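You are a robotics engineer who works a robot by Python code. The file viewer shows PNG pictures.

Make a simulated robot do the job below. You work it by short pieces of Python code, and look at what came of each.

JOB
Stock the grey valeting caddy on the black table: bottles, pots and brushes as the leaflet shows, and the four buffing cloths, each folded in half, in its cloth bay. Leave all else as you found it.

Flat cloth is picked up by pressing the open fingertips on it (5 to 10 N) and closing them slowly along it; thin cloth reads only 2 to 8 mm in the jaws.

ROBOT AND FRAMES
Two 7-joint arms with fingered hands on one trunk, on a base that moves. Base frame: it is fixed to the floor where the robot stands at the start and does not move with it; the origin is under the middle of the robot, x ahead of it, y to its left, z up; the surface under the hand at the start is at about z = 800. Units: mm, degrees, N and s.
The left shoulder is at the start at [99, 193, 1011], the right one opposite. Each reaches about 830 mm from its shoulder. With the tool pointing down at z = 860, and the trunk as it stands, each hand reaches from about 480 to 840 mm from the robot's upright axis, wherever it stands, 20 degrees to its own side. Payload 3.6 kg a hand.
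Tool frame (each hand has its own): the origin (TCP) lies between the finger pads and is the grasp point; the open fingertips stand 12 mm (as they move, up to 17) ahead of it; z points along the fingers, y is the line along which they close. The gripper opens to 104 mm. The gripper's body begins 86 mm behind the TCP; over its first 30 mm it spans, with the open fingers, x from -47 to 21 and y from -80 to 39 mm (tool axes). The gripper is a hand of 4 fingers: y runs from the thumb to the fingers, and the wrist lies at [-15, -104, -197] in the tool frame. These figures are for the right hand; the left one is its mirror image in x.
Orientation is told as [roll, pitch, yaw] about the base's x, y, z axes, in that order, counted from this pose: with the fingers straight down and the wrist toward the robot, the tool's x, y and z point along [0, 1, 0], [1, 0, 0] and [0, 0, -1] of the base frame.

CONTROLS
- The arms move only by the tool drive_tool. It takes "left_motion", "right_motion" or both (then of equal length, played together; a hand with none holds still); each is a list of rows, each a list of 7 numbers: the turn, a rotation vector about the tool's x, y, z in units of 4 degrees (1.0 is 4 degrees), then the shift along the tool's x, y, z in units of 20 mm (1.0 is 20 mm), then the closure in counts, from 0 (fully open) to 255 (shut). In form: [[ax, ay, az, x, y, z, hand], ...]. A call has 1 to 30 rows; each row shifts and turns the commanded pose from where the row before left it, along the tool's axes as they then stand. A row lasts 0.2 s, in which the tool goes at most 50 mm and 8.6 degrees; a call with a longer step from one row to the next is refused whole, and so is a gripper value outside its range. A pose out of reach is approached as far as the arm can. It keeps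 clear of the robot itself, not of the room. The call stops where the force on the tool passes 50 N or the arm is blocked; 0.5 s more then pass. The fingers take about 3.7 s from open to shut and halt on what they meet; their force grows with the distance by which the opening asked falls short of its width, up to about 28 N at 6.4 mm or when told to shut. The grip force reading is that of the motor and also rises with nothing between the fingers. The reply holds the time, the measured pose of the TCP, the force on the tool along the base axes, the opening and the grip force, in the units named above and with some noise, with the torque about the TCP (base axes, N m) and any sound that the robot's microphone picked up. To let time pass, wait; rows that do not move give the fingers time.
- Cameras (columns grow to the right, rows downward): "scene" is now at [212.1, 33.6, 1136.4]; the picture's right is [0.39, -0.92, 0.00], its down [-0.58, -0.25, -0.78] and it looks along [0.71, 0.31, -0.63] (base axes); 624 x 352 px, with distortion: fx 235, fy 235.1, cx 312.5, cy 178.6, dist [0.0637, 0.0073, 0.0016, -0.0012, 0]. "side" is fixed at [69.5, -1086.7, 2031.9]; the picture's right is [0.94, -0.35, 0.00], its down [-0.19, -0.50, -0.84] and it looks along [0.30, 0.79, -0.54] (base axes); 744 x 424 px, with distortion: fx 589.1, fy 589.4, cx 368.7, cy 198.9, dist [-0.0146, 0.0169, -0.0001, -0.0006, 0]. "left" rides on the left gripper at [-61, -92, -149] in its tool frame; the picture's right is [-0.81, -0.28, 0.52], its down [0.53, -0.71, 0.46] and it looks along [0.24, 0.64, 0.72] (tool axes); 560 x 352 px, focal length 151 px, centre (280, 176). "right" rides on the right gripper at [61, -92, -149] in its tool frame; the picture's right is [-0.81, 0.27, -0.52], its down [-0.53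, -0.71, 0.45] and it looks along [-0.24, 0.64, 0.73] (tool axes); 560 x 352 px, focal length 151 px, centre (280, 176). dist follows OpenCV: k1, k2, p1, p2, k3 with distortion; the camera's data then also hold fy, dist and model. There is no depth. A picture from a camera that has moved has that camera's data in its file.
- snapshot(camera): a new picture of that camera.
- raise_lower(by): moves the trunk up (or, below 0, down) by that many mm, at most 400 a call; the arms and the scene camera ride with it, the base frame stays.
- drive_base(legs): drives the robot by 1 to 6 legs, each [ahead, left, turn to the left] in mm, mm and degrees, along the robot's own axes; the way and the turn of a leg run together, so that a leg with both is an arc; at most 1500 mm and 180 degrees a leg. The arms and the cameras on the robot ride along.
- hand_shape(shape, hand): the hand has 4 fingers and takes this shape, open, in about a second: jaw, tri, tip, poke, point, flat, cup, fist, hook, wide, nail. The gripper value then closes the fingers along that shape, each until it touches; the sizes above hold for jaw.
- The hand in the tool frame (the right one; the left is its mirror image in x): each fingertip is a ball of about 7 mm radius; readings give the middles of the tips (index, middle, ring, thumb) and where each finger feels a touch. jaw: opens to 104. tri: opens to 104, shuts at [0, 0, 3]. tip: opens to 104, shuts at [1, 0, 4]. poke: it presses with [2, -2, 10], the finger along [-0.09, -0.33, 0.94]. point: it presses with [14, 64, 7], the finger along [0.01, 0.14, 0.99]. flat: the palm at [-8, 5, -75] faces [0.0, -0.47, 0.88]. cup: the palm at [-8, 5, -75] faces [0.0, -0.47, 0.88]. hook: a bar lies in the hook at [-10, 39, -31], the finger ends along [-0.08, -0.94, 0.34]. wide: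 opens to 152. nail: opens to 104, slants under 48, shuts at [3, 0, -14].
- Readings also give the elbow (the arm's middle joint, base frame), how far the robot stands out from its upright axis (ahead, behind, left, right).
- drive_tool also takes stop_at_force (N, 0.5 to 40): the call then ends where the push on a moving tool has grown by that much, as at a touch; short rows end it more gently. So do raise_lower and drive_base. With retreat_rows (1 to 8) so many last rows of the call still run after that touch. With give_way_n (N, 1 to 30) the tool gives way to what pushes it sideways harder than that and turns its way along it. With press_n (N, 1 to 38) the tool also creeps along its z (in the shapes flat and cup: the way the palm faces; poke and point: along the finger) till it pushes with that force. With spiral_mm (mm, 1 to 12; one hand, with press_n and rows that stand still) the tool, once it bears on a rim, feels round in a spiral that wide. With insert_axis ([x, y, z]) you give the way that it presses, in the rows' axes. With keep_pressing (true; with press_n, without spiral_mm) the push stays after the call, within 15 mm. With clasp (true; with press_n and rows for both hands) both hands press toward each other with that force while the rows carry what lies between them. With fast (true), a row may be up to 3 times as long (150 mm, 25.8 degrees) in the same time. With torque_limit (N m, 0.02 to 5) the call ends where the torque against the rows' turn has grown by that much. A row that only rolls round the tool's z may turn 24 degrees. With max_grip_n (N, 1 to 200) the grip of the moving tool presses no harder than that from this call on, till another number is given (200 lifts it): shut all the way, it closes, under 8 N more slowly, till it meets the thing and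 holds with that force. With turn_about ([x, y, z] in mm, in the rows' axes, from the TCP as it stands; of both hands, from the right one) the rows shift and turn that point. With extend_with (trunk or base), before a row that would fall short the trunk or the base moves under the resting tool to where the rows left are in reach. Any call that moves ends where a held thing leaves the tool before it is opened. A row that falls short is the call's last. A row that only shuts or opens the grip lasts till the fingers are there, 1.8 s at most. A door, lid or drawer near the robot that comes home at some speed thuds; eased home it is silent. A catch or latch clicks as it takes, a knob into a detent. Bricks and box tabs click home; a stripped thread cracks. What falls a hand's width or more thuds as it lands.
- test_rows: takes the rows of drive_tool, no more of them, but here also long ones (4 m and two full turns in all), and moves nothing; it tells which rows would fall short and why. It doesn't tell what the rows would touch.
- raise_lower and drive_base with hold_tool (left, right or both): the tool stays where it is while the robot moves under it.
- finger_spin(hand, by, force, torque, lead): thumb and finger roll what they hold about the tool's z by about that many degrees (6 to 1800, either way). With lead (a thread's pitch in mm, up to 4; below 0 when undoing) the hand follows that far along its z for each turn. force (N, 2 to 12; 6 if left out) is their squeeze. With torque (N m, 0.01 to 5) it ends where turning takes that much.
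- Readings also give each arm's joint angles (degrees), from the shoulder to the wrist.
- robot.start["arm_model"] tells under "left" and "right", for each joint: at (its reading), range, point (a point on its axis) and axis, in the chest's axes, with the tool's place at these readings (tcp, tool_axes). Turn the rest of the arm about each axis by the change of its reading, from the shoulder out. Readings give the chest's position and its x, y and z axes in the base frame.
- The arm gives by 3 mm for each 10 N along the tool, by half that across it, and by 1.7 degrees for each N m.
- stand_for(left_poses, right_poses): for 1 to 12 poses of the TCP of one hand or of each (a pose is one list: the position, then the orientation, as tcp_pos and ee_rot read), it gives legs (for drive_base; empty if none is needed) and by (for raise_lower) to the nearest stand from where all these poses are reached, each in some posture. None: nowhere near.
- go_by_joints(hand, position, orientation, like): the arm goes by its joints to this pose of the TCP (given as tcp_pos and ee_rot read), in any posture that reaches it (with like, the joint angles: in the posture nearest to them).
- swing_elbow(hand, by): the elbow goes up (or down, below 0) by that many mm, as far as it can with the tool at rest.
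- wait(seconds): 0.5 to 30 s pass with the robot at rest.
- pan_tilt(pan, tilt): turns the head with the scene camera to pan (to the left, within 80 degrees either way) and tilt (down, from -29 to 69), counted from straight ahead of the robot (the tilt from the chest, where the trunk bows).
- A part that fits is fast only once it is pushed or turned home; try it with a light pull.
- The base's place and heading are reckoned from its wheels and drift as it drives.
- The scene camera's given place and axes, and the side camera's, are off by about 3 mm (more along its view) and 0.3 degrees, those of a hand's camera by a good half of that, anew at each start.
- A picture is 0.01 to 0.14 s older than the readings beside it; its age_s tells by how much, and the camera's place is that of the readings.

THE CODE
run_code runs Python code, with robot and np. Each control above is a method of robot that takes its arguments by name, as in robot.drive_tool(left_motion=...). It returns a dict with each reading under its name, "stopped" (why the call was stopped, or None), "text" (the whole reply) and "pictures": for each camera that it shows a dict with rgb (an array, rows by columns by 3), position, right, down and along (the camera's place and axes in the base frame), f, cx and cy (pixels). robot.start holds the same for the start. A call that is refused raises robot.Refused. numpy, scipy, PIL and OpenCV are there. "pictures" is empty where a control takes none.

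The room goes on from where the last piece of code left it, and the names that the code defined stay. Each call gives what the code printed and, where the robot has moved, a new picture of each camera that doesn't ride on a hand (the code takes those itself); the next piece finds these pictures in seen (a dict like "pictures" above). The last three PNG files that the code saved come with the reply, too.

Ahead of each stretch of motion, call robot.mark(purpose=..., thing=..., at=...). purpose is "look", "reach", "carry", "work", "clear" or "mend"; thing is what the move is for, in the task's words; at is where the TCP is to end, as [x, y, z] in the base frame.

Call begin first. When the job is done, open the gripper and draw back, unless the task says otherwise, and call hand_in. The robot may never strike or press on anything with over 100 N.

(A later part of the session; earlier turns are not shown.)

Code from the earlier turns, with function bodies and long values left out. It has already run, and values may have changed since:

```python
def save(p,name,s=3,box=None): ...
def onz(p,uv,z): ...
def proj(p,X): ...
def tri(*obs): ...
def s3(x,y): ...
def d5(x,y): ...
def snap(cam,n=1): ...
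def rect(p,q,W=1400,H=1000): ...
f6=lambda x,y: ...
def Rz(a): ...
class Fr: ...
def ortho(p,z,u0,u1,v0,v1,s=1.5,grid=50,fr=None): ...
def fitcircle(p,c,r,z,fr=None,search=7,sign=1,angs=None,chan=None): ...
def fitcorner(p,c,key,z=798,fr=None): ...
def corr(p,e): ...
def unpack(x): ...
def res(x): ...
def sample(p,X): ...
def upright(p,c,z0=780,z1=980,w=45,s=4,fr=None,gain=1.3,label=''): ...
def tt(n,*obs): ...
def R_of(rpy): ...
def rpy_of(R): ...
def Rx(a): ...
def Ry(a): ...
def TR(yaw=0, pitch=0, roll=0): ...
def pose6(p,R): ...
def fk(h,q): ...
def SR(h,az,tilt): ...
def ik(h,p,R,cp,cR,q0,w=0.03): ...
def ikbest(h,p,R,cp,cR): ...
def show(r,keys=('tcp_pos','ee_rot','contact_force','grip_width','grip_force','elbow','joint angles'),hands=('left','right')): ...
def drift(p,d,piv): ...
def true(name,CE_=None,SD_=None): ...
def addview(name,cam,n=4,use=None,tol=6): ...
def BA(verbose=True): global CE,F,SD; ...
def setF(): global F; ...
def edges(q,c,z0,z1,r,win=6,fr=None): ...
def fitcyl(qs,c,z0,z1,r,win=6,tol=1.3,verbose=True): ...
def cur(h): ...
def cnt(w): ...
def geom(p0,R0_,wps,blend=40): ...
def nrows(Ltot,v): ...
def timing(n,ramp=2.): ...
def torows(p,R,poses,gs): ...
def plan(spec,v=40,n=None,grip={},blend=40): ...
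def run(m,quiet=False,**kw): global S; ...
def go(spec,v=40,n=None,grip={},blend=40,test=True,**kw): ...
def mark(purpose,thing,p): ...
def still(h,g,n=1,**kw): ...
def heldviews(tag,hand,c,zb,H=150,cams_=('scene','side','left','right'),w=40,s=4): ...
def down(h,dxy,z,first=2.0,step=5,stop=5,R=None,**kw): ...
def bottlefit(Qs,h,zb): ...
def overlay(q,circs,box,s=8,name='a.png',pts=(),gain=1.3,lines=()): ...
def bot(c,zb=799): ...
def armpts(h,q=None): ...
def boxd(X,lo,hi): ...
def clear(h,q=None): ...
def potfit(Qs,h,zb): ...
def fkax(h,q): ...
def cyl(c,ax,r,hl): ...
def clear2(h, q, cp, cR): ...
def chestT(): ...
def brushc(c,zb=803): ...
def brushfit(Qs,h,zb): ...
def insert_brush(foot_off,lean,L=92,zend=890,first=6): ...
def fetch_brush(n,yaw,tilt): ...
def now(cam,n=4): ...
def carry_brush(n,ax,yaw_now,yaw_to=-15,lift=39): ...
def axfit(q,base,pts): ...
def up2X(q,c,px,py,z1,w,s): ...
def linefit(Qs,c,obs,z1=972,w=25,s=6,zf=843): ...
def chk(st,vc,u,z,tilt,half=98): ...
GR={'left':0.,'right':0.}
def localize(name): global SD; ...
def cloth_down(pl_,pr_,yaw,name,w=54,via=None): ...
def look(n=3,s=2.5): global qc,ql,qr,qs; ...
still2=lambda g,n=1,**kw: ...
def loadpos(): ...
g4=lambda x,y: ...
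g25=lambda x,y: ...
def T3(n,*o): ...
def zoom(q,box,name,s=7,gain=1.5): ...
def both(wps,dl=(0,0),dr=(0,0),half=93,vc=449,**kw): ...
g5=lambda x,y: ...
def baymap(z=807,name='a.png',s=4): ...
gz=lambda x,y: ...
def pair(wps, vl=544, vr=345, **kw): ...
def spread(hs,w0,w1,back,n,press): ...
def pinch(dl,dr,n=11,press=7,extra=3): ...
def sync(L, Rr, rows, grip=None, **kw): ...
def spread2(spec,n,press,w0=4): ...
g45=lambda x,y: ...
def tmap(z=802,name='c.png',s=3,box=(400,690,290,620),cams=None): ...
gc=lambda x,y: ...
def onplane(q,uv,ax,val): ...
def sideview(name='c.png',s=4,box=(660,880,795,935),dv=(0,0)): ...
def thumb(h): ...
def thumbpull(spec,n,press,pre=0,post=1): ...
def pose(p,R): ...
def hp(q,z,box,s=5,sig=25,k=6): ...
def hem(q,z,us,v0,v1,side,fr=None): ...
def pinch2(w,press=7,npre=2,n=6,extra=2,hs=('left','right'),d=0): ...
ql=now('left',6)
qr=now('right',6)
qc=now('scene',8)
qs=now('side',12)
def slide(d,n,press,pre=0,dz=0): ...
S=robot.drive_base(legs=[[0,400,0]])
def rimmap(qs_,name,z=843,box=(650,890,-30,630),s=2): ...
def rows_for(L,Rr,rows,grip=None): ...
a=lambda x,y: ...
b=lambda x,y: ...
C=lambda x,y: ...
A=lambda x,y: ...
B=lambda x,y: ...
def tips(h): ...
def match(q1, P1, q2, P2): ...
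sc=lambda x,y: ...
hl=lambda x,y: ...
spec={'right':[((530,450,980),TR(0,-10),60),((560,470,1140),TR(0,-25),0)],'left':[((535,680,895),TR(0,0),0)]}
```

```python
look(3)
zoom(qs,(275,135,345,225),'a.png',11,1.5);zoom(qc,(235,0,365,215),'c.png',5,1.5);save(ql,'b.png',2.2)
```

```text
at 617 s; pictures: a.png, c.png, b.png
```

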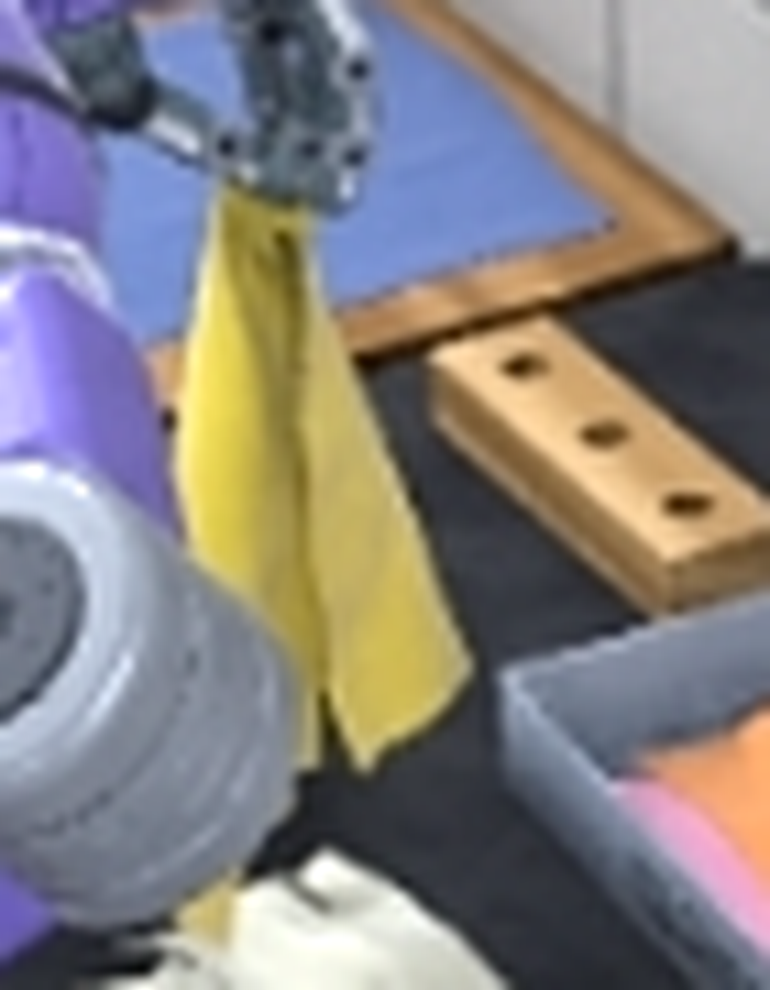

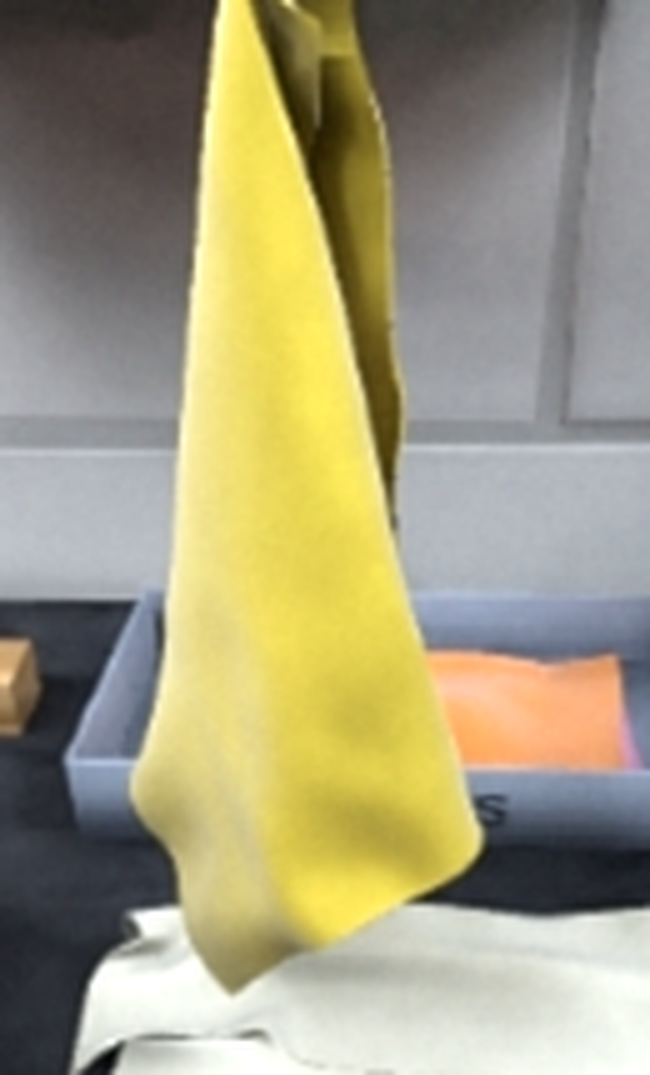

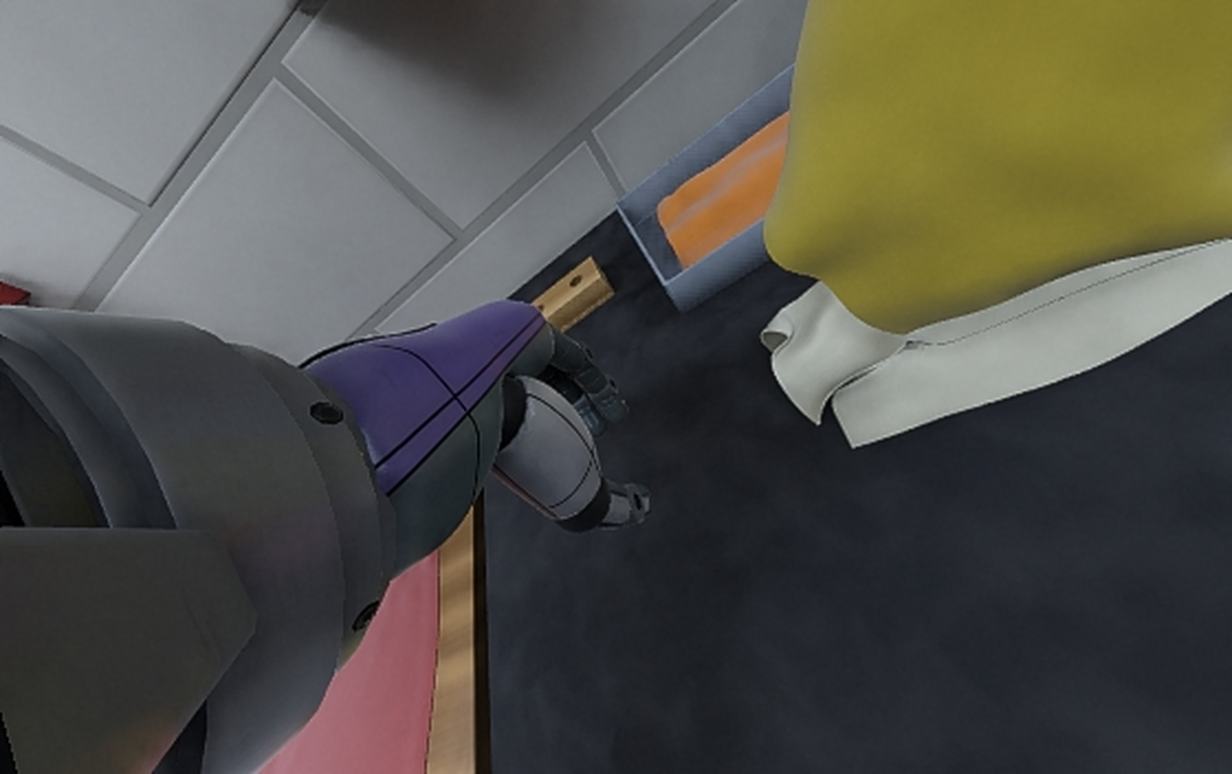

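```python
look(4)
zoom(qs,(275,135,345,225),'a.png',11,1.5);zoom(qc,(235,0,365,215),'c.png',5,1.5);zoom(qr,(130,190,300,352),'b.png',6,1.5)
def chain(h,wps,nn):
    from scipy.spatial.transform import Slerp,Rotation as Ro
    p,R=cur(h);P=[]
    for (p1,R1),n in zip(wps,nn):
        sl=Slerp([0,1],Ro.from_matrix([R,R1]))
        for t in np.arange(1,n+1)/n: P.append((np.array(p)+(np.array(p1)-p)*t,sl(t).as_matrix()))
        p,R=np.array(p1,float),R1
    return torows(*cur(h),P,[GR[h]]*len(P))
for u,v,z in((520,430,1130),(480,380,1120),(560,400,1130),(500,500,1120),(450,300,1120)):
    m=chain('right',[((u,v,z),TR(-20,-5)),((u,v,z),TR(-90,0)),((u,v,z),TR(-150,0)),((u,v,z),TR(-200,0))],[3,7,6,5])
    print(u,v,z,robot.test_rows(right_motion=m)['text'][:260].split('left fingertips')[0].replace('\n',' '))
print(robot.start['arm_model']['right'] if False else [(j['range']) for j in robot.start['arm_model']['right']['joints']] if 'joints' in robot.start['arm_model']['right'] else robot.start['arm_model']['right'].keys())
```

```text
520 430 1130 right hand would fall short: row 5, 6, 7, 8, 9, 10, 11, 12, 13, 14, 15, 16, 17, 18, 19, 20, 21 (row 5: joint 1, 6 at its end (1 is at the shoulder); short by 1.0 mm and 4.0 degrees; the last pose is in reach with the trunk moved by 150.0 mm; with extend_with t
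480 380 1120 right hand would fall short: row 5, 6, 7, 8, 9, 10, 11, 12, 13, 14, 15, 16, 17, 18, 19, 20, 21 (row 5: joint 1, 6 at its end (1 is at the shoulder); short by 2.0 mm and 10.0 degrees; the last pose is in reach with the trunk moved by 100.0 mm; with extend_with 
560 400 1130 right hand would fall short: row 7, 8, 9, 10, 11, 12, 13, 14, 15, 16, 17, 18, 19, 20, 21 (row 7: joint 1, 6 at its end (1 is at the shoulder); short by 3.0 mm and 12.0 degrees; no clear posture reaches the last pose from here; it does with the base 100.0 mm ah
500 500 1120 right hand would fall short: row 2, 3, 4, 5, 6, 7, 8, 9, 10, 11, 12, 13, 14, 15, 16, 17, 18, 19, 20, 21 (row 2: the arm would meet the robot's body; short by 12.0 mm and 5.0 degrees; the last pose is in reach with the trunk moved by 150.0 mm; with extend_with 
450 300 1120 right hand would fall short: row 1, 2, 3, 4, 5, 6, 7, 8, 9, 10, 11, 12, 13, 14, 15, 16, 17, 18, 19, 20, 21 (row 1: the arm would meet the robot's body; short by 13.0 mm and 2.0 degrees; the last pose is in reach with the trunk moved by 100.0 mm; with extend_wi
dict_keys(['at', 'range', 'point', 'axis', 'slides', 'tcp', 'tool_axes'])
at 617 s; pictures: scene, side, a.png, c.png, b.png
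```

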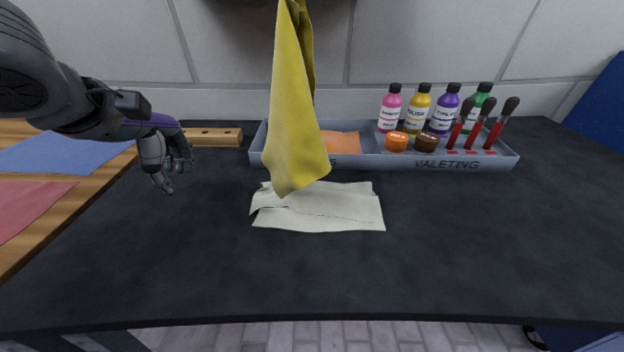

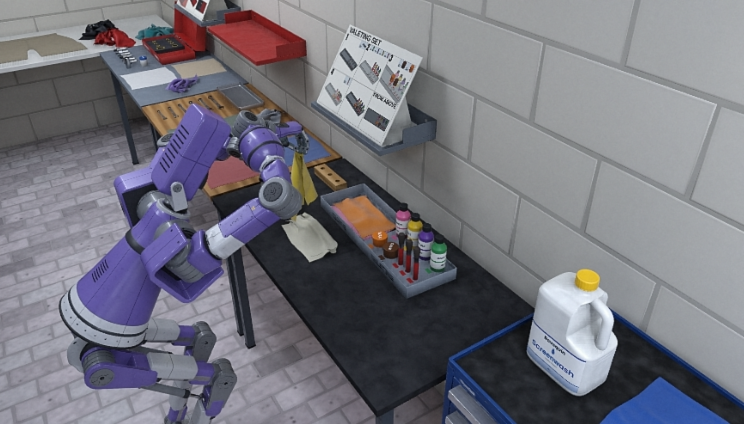

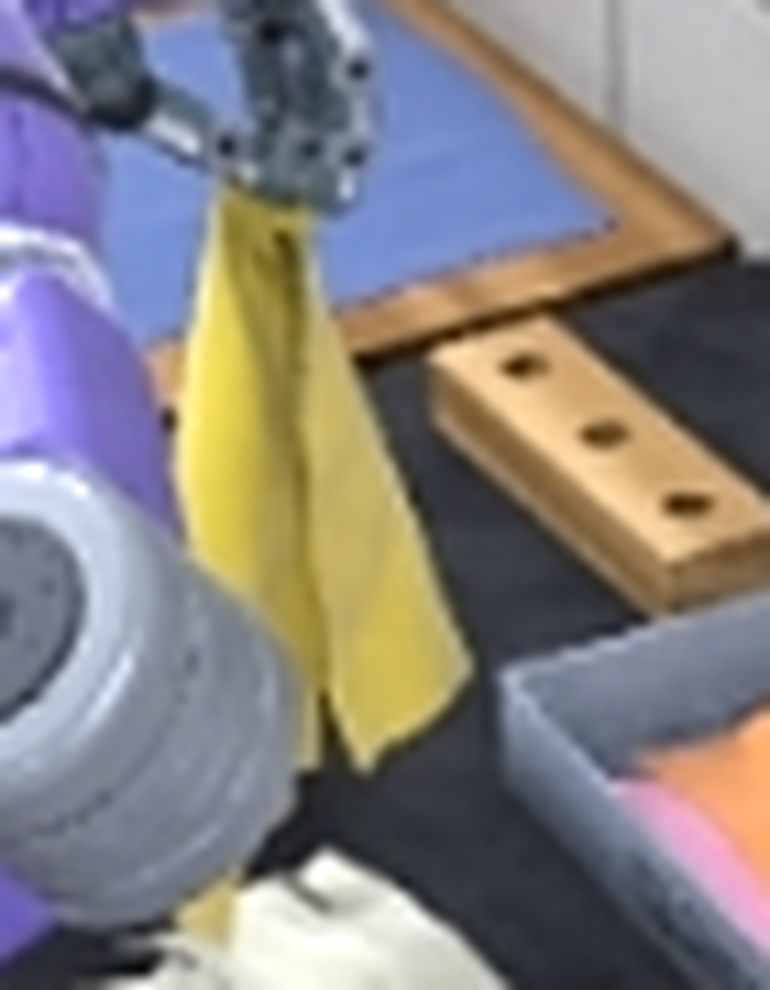

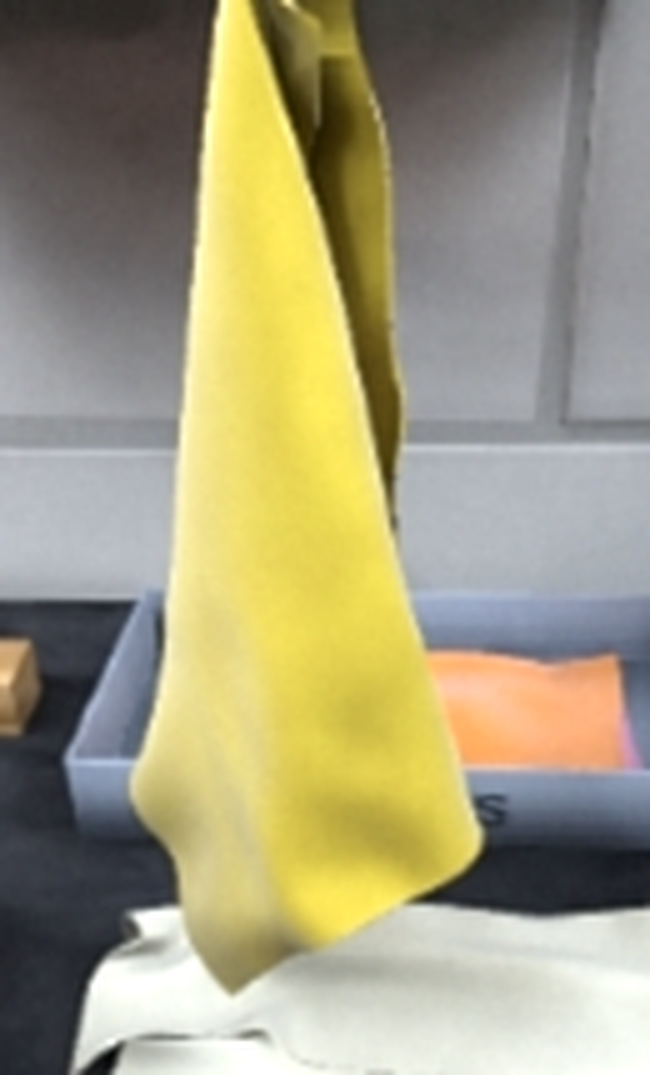

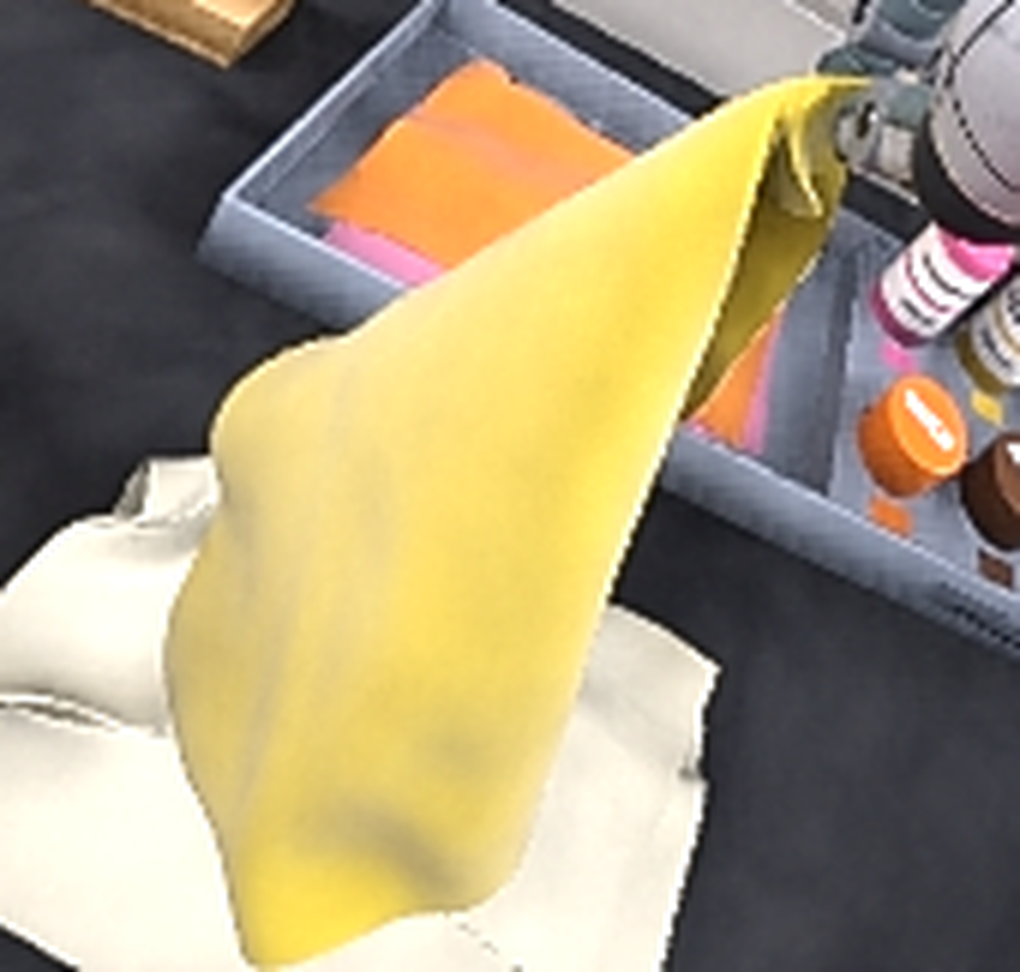

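```python
C=lambda x,y:(qc,(235+x/5-.5,0+y/5-.5));Sd=lambda x,y:(qs,(275+x/11-.5,135+y/11-.5));B=lambda x,y:(qr,(130+x/6-.5,190+y/6-.5))
T3('FL',C(234,995),(ql,(905/2.2,336/2.2)))
T3('FL2',C(234,995),Sd(205,960))
T3('right bulge',C(483,840),B(505,885))
T3('left bulge',C(132,790),B(215,430),(ql,(766/2.2,250/2.2)))
for nm,pt in(('FRc',(365,772)),('NLc',(318,768)),('far bulge',(470,665))): print(nm,[onplane(*Sd(*pt),1,v).round(0).tolist() for v in(420,450,480)])
tmap(799,'c.png',1.5,box=(360,900,500,960),cams=None)
```

```text
FL [540.5 514.5 833.1] [array([-0.2,  0.3]), array([ 0.1, -0.5])]
FL2 [531.6 512.3 840.9] [array([0.2, 0.6]), array([ 0.1, -0.3])]
right bulge [496.9 430.4 936.3] [array([-0.9,  0.4]), array([ 1. , -0.1])]
left bulge [587.3 551.9 896.2] [array([-0.5, -1. ]), array([ 0.6, -3.3]), array([5.4, 2.5])]
FRc [[549.0, 420.0, 957.0], [563.0, 450.0, 935.0], [577.0, 480.0, 914.0]]
NLc [[534.0, 420.0, 964.0], [547.0, 450.0, 942.0], [561.0, 480.0, 921.0]]
far bulge [[586.0, 420.0, 983.0], [601.0, 450.0, 962.0], [616.0, 480.0, 941.0]]
at 617 s; pictures: c.png
```

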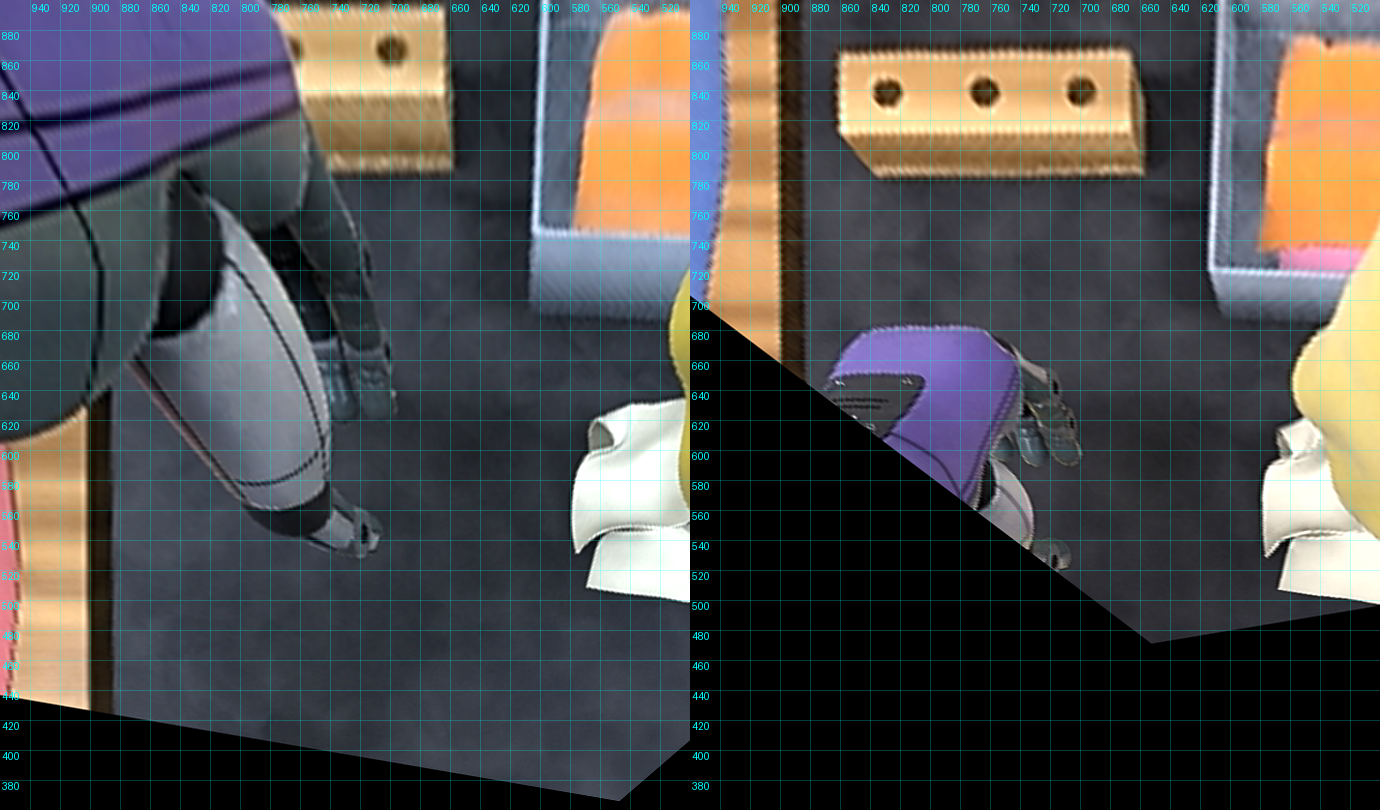

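```python
print(robot.test_rows(left_motion=chain('left',[((512,255,900),TR(0,0)),((512,255,813),TR(0,0))],[10,3]))['text'][:200])
mark('mend','yellow buffing cloth',(565,330,1000))
spec={'right':[((622,440,1122),TR(-10,-25),25),((565,330,1000),TR(-15,-12),0)],'left':[((560,640,890),TR(-20,5),40),((580,540,880),TR(-40,10),0)]}
print(robot.test_rows(**plan(spec,n=14))['text'][:200])
go(spec,n=14,grip={'right':255.})
look(4);tmap(812,'c.png',2.2,box=(440,720,260,600))
```

```text
every row is in reach
left fingertips at the last pose, as now bent (base frame): [[476.0, 351.0, 809.0], [473.0, 368.0, 809.0], [470.0, 384.0, 812.0], [422.0, 347.0, 810.0]]
every row is in reach
left fingertips at the last pose, as now bent (base frame): [[479.0, 627.0, 871.0], [487.0, 642.0, 872.0], [497.0, 656.0, 874.0], [436.0, 658.0, 882.0]]
right fingertips at the l
t 620.4 stopped: None
  right T [564.6 330.6 999.7] rpy [ -0.1 -12.1 -14.9] F [ 0.1 -0.2 -0.4] w 0.0 g 28.4 elb [ 343.   85. 1099.] q [ 145.   40.  -81.  116. -118.  101.  -97.]
  left T [580.1 540.1 880.6] rpy [  0.3  10.  -40. ] F [-0.8 -0.1  0.3] w 39.7 g 0.1 elb [ 367.  821. 1033.] q [130.  38. -80.  96.  85. -76.  19.]
    left joints allow a turn about the tool's z of : [90.0, -150.0]
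    right joints allow a turn about the tool's z of : [290.0, -60.0]
at 621 s; pictures: scene, side, a.png, b.png, c.png
```

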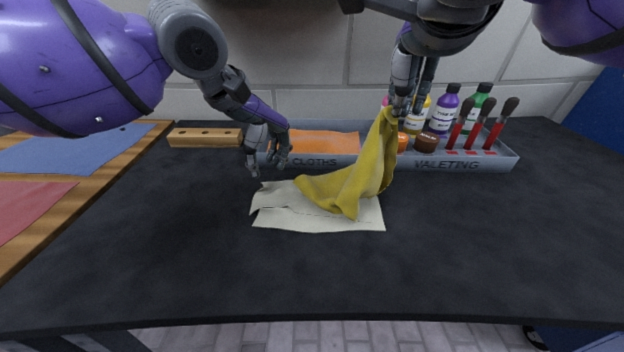

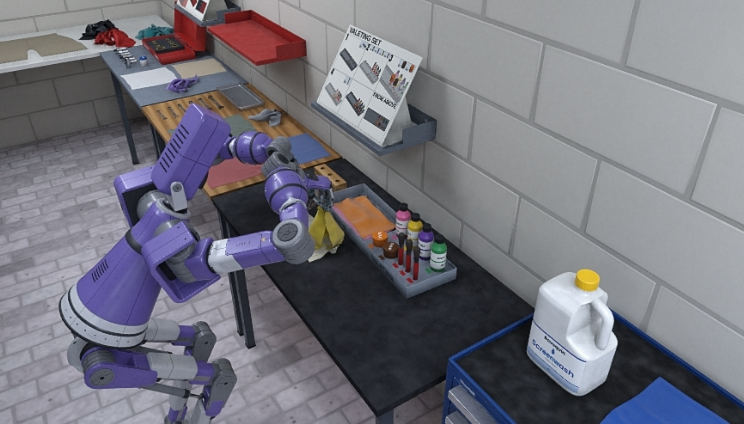

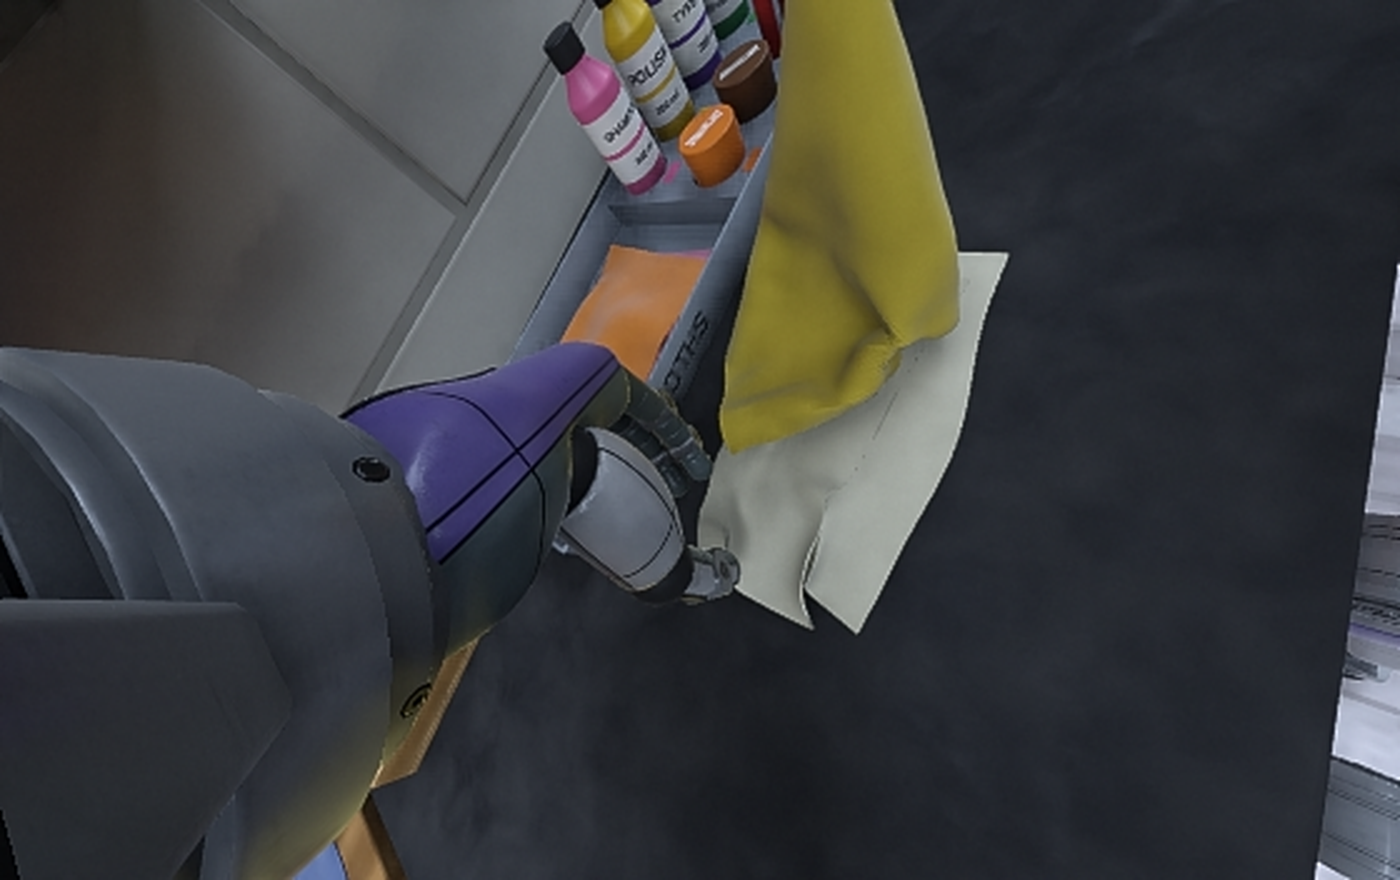

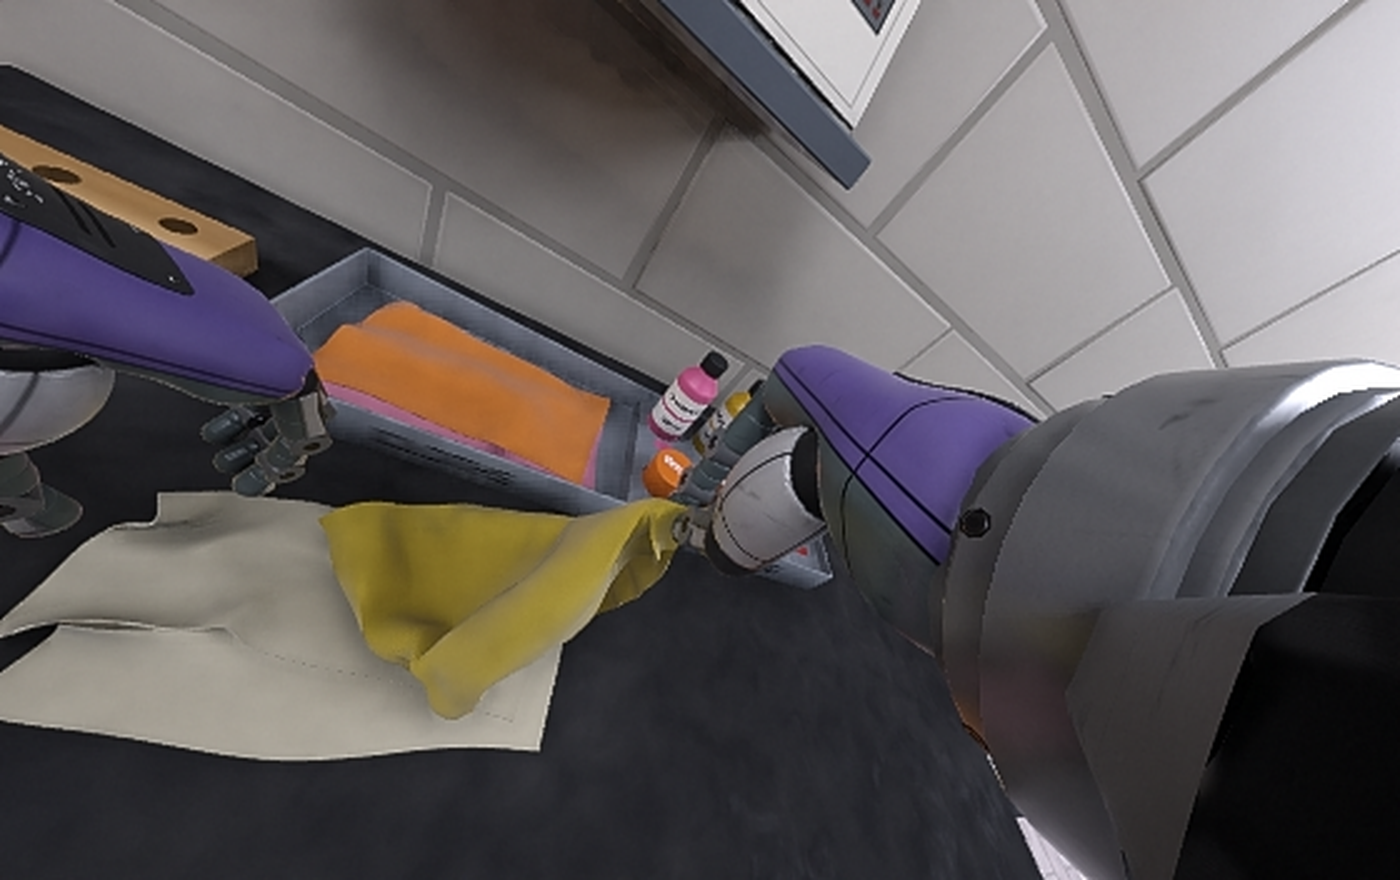

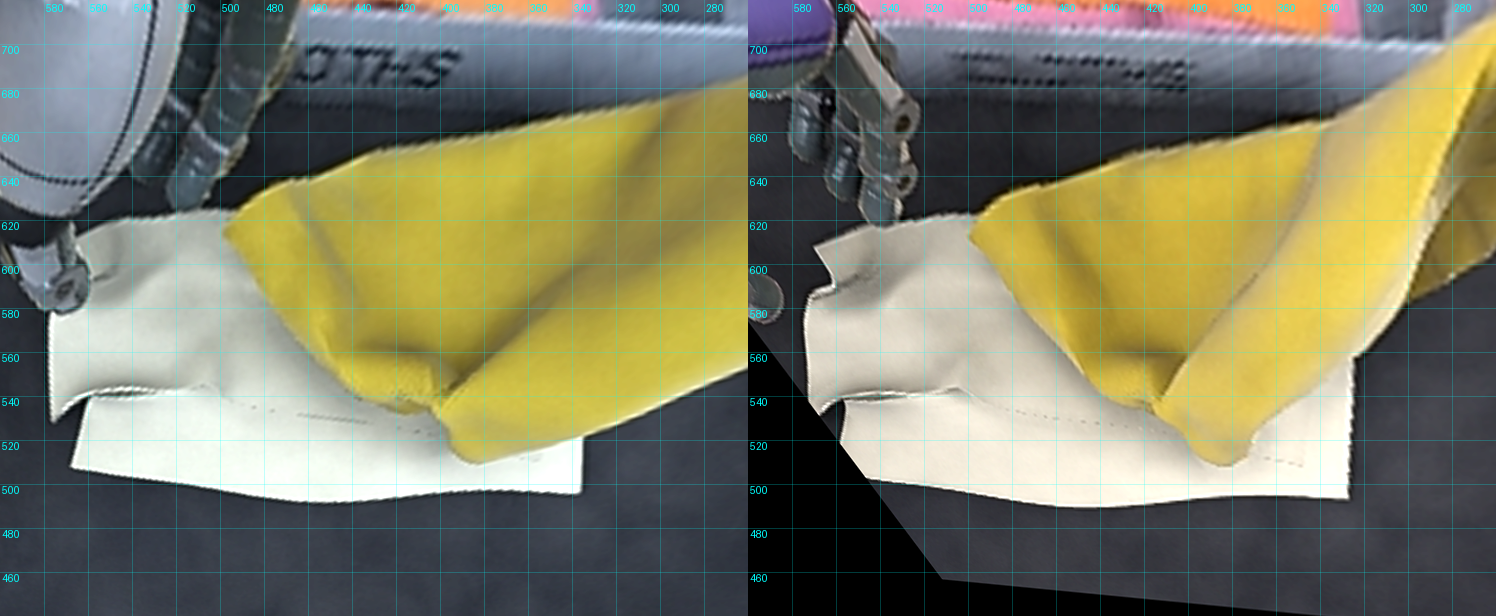

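```python
import inspect, time
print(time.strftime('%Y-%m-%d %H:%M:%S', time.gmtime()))
look(0)
show(S)
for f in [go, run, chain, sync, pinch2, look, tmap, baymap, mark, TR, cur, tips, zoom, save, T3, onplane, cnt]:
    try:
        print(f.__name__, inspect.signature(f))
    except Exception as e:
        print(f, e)
```

```text
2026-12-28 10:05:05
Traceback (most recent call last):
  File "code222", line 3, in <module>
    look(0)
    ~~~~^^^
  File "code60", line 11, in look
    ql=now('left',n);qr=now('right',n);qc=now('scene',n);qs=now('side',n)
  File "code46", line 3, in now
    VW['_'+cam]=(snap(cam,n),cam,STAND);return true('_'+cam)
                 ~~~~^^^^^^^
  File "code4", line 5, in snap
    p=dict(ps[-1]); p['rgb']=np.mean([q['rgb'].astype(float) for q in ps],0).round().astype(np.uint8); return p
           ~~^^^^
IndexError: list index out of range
at 621 s; pictures: none, as the robot has not moved
```

```python
look(3)
show(S)
```

```text
t 620.4 stopped: None
  left T [580.1 540.1 880.6] rpy [  0.3  10.  -40. ] F [-0.8 -0.1  0.3] w 39.7 g 0.1 elb [ 367.  821. 1033.] q [130.  38. -80.  96.  85. -76.  19.]
  right T [564.6 330.6 999.7] rpy [ -0.1 -12.1 -14.9] F [ 0.1 -0.2 -0.4] w 0.0 g 28.4 elb [ 343.   85. 1099.] q [ 145.   40.  -81.  116. -118.  101.  -97.]
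    left joints allow a turn about the tool's z of : [90.0, -150.0]
    right joints allow a turn about the tool's z of : [290.0, -60.0]
<lambda> (g, n=1, **kw)
at 621 s; pictures: a.png, b.png
```

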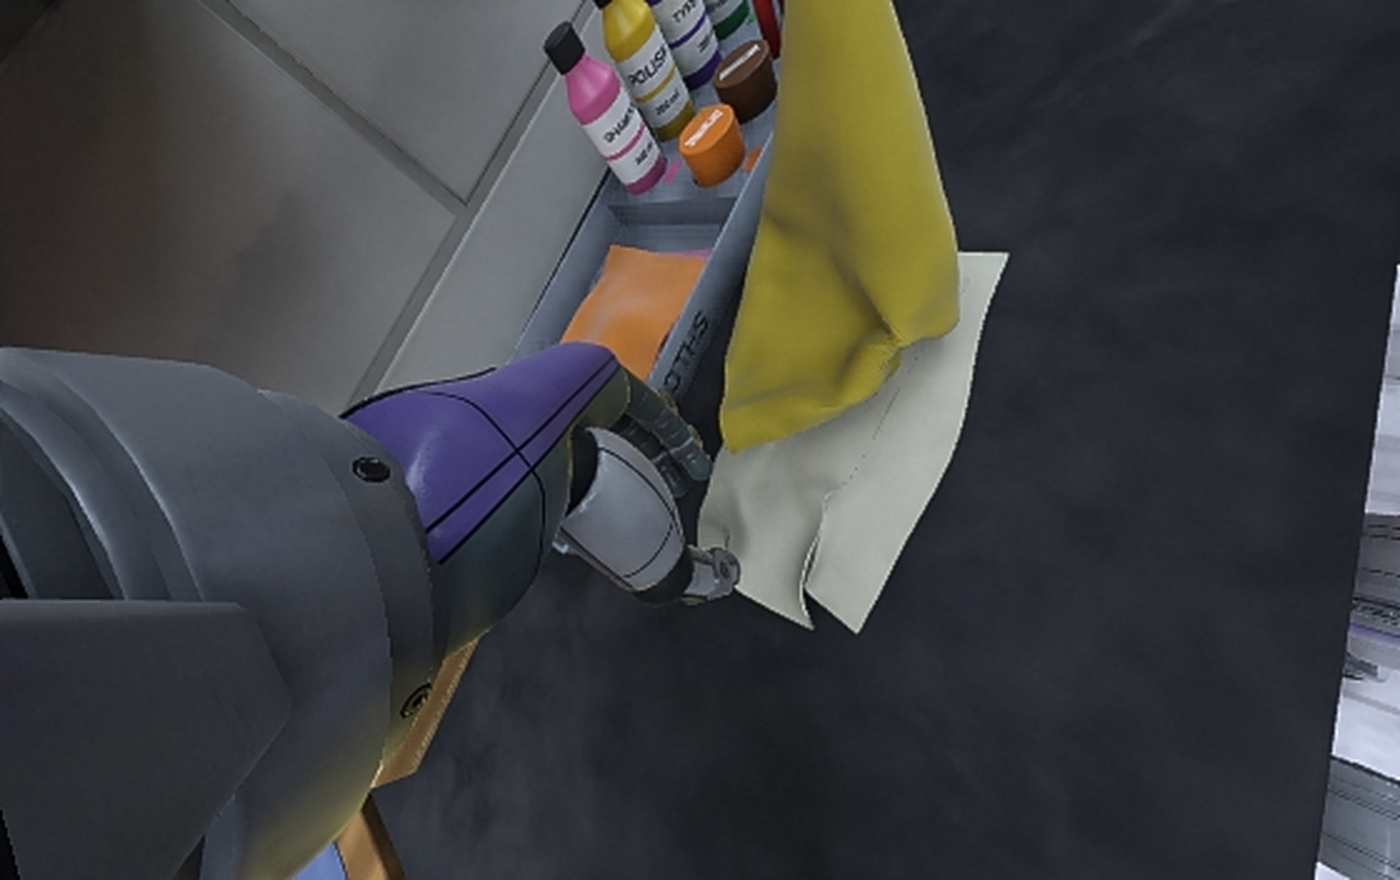

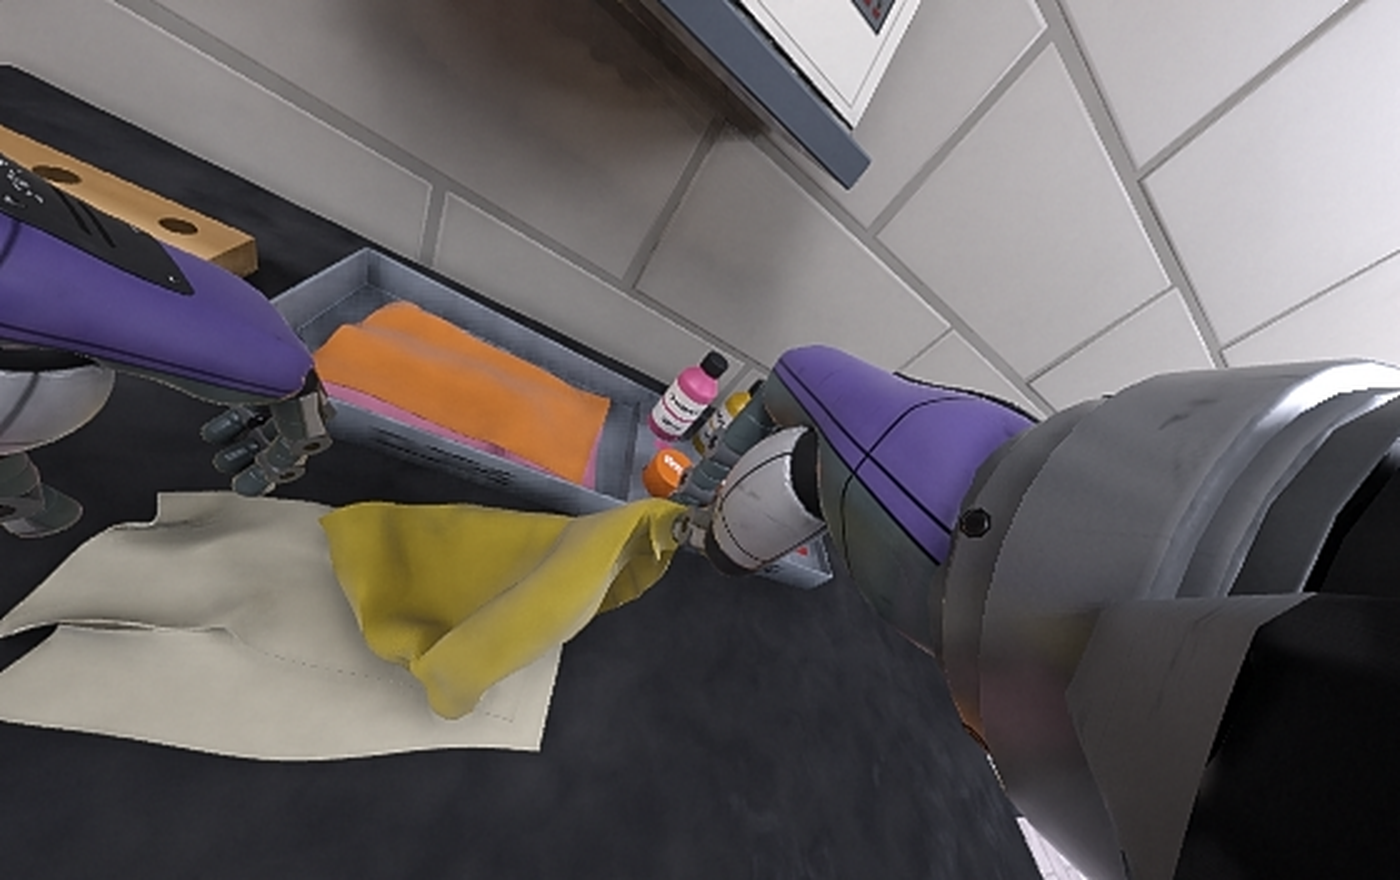

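```python
save(qc,'a.png',2.5); save(qs,'b.png',2)
tmap(803,'c.png',2,box=(380,700,100,640))
print(tips('left')); print(tips('right'))
```

```text
[[596.1 519.7 871.4]
 [607.1 531.3 872.3]
 [619.3 544.3 875.1]
 [560.  557.7 882.7]]
[[570.3 336.1 996.2]
 [554.6 323.3 998. ]
 [557.2 303.2 999.1]
 [558.6 332.1 996.9]]
at 621 s; pictures: a.png, b.png
```

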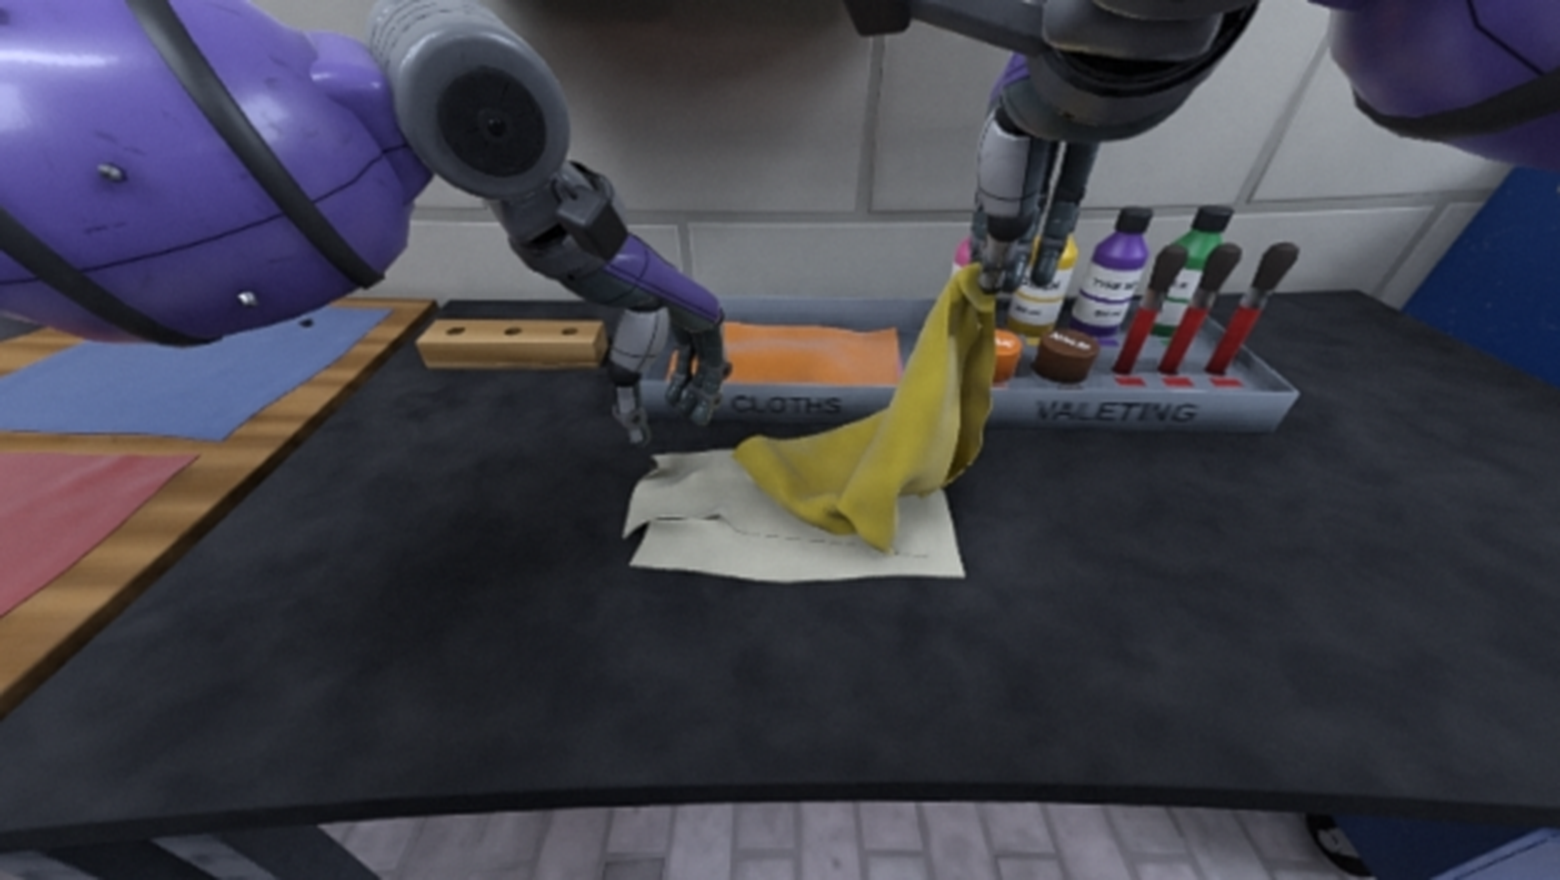

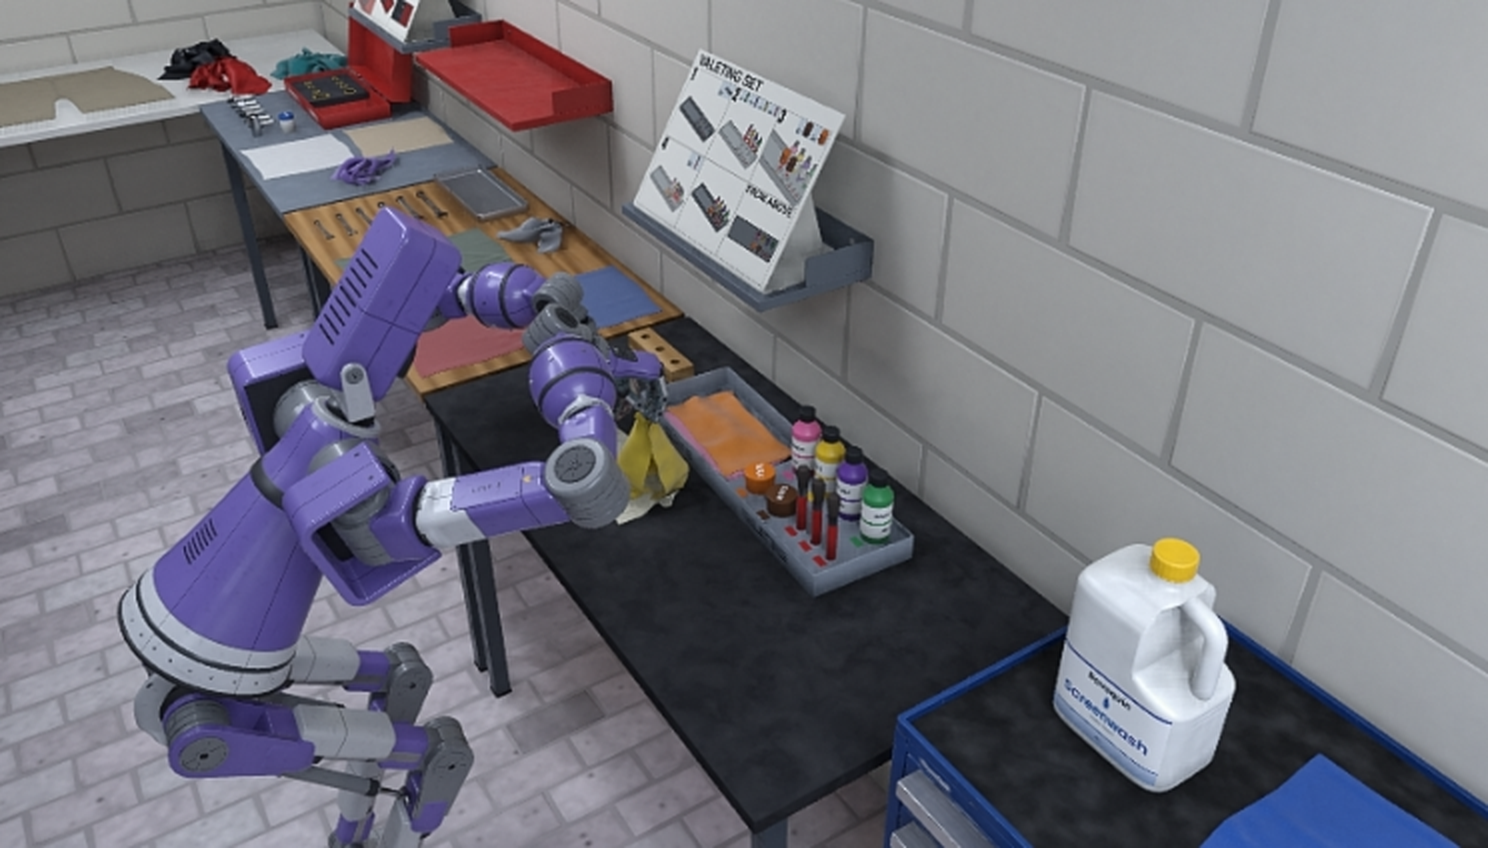

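```python
mark('mend','yellow buffing cloth',(545,120,1005))
go({'right':[((560,255,1050),TR(-15,-12),40),((550,170,1050),TR(-15,-12),40),((545,120,1005),TR(-15,-12),0)],
    'left':[((575,480,895),TR(-50,5),40),((565,345,885),TR(-70,0),0)]},n=14)
robot.wait(seconds=0.5)
look(3)
save(qc,'c.png',2.5)
```

```text
t 624.2 stopped: None
  right T [ 544.6  120.1 1005. ] rpy [ -0.1 -12.1 -14.9] F [-0.  -0.5 -0.5] w 0.0 g 28.4 elb [ 205.  -27. 1050.] q [ 142.   75.  -74.  117. -114.   87. -126.]
  left T [564.7 345.2 885.8] rpy [ -0.3   0.2 -69.9] F [-0.7 -0.2  0.4] w 39.7 g 0.1 elb [ 413.  699. 1020.] q [127.  14. -77.  83.  89. -66.  -2.]
    left joints allow a turn about the tool's z of : [60.0, -130.0]
    right joints allow a turn about the tool's z of : [80.0, -30.0]
at 625 s; pictures: scene, side, a.png, b.png, c.png
```

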